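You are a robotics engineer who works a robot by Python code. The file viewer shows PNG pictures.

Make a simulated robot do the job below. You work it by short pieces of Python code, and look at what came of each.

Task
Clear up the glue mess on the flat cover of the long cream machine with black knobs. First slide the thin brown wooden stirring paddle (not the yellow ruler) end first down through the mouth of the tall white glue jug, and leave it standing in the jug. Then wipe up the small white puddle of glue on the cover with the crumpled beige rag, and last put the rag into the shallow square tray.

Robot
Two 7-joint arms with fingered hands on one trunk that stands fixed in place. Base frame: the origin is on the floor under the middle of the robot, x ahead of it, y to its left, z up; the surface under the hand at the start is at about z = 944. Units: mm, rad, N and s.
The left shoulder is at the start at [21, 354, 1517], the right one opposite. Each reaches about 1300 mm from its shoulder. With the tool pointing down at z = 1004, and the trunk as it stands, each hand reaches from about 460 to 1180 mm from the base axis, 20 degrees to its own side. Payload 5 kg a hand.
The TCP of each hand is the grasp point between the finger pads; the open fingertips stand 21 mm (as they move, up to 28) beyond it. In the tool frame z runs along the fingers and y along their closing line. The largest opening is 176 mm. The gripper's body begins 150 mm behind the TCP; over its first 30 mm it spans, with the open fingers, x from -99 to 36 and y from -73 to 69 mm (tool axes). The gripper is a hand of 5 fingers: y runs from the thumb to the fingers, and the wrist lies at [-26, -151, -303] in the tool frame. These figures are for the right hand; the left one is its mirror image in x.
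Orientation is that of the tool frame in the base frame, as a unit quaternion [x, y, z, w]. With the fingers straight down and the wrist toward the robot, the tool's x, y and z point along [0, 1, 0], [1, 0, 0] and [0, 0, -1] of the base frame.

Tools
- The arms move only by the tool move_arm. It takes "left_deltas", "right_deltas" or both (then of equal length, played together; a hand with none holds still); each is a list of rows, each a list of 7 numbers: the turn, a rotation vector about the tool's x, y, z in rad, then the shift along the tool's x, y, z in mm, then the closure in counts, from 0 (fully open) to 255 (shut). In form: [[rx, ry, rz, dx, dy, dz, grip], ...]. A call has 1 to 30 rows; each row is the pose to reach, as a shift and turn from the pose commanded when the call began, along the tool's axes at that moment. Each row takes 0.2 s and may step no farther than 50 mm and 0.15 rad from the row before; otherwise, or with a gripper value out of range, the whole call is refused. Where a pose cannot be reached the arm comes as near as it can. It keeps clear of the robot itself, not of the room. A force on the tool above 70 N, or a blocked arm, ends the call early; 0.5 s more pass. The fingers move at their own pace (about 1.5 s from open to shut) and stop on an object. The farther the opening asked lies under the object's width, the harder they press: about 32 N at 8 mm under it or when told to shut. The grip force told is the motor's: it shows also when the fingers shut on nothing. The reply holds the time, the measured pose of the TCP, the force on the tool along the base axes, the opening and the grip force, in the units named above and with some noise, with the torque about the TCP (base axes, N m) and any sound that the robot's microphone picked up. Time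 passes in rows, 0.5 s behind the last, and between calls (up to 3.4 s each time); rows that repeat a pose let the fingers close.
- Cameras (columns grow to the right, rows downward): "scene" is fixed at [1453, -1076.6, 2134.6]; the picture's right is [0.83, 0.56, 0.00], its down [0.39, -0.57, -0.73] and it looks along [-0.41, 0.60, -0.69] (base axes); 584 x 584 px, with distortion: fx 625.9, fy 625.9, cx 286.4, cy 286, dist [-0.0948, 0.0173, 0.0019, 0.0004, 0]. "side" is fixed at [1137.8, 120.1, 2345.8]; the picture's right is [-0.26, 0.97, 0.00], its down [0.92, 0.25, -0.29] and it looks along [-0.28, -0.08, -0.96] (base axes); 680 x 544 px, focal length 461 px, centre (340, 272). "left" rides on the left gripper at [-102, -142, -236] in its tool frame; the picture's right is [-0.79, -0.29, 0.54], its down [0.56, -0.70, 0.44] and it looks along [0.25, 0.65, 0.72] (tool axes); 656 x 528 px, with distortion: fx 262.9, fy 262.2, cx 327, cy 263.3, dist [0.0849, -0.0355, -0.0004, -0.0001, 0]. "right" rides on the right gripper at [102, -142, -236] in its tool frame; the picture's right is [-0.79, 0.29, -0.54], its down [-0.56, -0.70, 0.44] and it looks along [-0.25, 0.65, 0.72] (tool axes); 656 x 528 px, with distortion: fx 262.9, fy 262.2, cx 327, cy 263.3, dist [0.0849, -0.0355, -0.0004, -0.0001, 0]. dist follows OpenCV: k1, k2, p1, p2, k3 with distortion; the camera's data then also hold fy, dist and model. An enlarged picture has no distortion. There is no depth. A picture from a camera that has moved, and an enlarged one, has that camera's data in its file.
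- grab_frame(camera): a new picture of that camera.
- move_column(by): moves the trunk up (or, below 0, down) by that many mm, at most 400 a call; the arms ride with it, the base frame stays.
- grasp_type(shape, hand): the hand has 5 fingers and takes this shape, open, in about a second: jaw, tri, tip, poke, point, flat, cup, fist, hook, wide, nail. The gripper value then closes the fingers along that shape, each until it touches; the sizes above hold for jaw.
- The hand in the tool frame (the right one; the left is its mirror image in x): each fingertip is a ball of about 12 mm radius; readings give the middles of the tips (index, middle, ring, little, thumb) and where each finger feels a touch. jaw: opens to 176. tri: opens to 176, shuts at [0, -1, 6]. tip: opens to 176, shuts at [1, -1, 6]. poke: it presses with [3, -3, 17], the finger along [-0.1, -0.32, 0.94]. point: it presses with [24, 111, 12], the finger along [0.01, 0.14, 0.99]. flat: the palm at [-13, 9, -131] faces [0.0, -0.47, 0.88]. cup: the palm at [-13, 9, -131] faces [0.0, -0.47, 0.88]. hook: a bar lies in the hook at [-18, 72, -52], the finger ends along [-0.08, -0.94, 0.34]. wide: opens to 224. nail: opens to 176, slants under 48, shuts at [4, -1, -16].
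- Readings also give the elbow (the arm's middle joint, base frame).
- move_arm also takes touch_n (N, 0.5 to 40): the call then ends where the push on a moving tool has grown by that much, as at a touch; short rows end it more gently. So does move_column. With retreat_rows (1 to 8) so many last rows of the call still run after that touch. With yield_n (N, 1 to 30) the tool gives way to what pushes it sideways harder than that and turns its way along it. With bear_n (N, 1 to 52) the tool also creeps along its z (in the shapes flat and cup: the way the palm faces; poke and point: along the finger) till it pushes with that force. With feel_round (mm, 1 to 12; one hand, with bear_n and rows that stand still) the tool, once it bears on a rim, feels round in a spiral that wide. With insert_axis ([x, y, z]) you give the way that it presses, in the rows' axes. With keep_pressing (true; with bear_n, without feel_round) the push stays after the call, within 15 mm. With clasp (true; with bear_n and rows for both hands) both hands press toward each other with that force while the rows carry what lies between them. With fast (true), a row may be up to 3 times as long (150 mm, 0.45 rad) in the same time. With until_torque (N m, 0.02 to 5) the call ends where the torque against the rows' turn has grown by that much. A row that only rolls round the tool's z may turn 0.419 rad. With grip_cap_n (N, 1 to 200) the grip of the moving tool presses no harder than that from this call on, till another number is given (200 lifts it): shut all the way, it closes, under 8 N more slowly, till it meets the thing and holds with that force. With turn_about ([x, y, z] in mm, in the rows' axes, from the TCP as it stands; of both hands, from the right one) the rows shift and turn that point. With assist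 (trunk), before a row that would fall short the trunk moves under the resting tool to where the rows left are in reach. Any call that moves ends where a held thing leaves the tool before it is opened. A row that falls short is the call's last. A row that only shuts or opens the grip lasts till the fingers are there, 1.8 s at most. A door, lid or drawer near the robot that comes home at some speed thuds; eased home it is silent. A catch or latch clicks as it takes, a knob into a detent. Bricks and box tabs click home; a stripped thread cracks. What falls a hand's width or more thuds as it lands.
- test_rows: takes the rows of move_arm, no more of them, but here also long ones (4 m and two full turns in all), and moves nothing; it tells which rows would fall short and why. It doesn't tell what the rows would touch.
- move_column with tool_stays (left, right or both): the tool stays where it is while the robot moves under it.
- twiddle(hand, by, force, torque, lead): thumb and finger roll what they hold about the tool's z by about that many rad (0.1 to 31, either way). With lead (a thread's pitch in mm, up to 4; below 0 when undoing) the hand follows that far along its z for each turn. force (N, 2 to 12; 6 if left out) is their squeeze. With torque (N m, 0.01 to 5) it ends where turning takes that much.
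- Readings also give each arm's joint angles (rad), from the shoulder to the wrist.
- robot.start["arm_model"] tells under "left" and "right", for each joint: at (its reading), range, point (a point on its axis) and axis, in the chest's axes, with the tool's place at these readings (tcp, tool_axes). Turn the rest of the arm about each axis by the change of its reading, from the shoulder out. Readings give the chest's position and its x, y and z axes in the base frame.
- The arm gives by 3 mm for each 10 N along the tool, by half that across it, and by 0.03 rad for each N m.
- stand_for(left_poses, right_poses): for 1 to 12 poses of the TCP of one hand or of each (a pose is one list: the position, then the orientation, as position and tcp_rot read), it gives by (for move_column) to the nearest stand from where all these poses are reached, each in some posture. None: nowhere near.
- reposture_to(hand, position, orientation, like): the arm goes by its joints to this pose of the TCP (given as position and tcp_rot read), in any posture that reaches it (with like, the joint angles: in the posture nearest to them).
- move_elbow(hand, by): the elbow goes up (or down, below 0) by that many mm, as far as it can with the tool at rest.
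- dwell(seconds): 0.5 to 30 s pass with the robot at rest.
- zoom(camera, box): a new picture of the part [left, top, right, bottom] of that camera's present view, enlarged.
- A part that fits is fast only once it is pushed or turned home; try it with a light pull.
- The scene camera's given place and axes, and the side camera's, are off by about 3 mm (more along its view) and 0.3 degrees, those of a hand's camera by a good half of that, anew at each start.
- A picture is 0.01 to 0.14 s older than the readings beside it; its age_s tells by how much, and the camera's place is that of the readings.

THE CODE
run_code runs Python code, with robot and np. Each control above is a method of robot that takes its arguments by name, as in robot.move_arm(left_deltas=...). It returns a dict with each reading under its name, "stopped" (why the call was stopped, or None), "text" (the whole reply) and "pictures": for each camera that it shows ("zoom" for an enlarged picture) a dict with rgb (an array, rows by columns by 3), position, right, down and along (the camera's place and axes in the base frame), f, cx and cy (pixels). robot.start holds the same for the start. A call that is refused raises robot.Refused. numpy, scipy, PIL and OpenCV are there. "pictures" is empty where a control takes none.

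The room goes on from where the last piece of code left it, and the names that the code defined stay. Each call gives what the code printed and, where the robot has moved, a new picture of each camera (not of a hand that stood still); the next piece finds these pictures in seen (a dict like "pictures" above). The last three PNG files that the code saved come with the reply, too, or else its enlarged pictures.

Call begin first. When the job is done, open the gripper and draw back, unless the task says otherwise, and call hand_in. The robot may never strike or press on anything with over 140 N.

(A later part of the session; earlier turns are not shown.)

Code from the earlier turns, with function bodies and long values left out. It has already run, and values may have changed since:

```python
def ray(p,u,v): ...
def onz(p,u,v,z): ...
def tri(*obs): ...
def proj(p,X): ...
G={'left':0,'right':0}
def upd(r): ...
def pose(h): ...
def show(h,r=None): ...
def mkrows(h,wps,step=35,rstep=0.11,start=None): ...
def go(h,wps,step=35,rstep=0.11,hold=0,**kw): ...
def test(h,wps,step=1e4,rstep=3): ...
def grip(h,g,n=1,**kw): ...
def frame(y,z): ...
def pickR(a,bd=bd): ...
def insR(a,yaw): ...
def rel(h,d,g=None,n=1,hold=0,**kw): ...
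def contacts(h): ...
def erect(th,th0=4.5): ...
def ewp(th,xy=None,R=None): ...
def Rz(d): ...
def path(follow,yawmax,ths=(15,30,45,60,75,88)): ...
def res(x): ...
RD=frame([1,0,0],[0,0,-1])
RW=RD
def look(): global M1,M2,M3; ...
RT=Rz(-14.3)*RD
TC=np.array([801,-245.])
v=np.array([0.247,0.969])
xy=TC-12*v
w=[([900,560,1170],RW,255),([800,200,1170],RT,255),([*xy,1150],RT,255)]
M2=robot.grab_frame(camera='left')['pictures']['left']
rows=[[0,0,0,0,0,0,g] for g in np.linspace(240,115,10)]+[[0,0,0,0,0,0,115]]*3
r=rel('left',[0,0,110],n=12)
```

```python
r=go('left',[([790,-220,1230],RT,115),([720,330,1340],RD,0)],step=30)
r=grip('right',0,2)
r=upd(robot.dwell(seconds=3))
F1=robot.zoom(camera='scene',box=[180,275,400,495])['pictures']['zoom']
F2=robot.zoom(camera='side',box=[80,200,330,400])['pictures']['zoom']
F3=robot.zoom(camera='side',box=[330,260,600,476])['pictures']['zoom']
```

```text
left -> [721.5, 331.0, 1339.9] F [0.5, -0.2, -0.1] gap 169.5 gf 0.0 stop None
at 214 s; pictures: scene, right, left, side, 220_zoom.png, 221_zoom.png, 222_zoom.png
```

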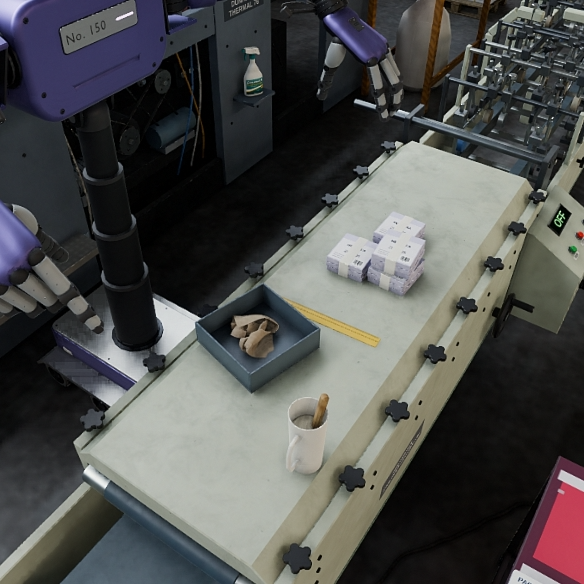

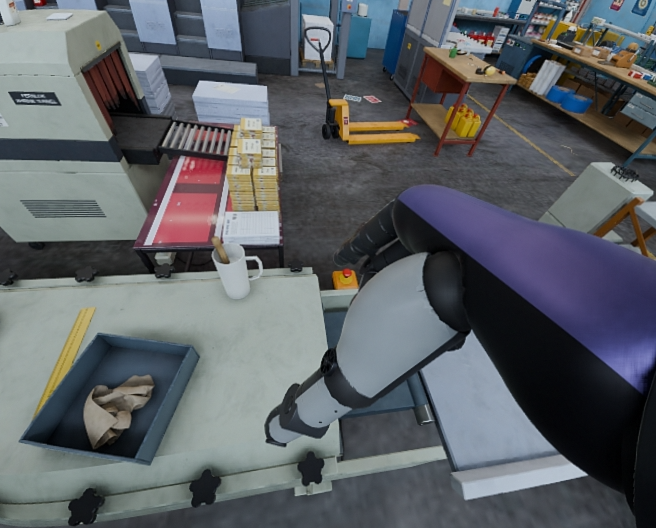

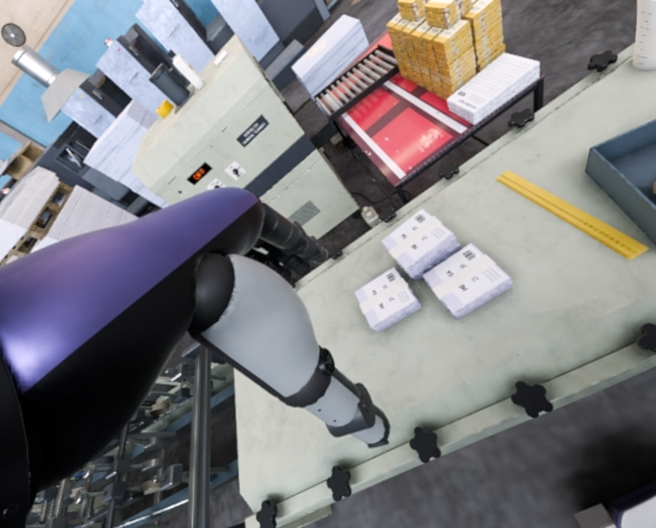

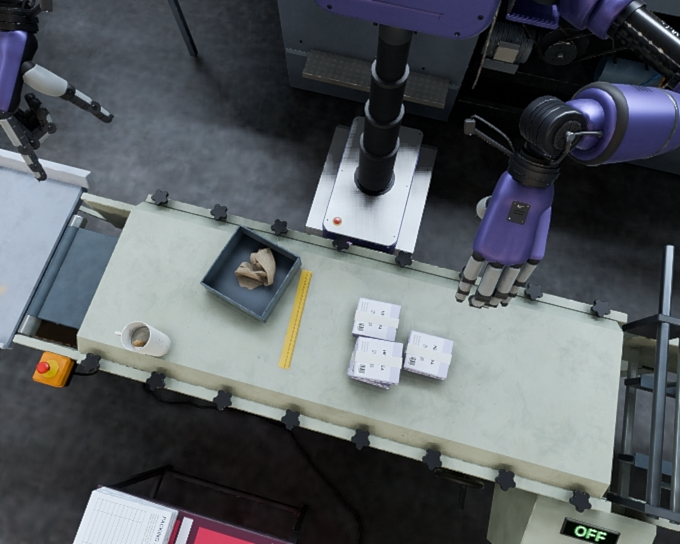

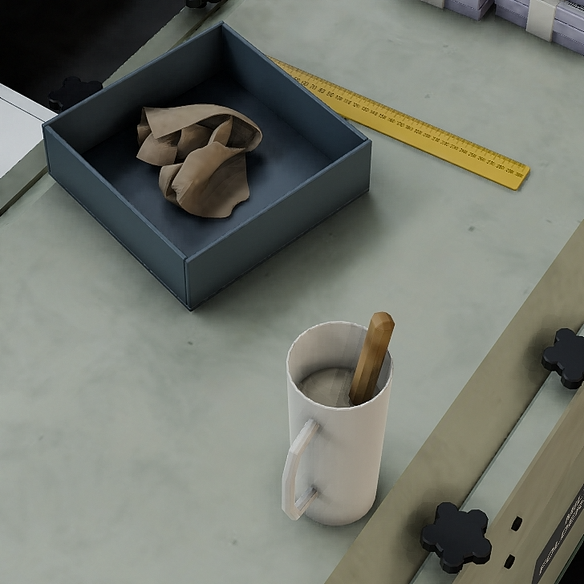

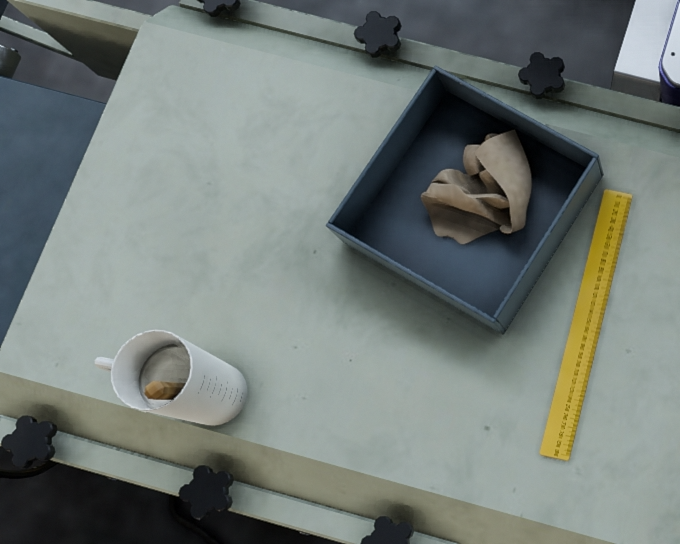

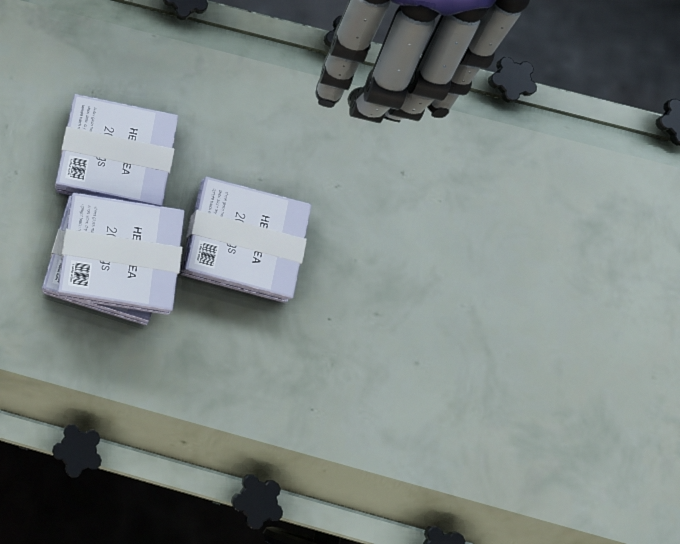

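Request:
hand_in()

```text
Handed in.
```

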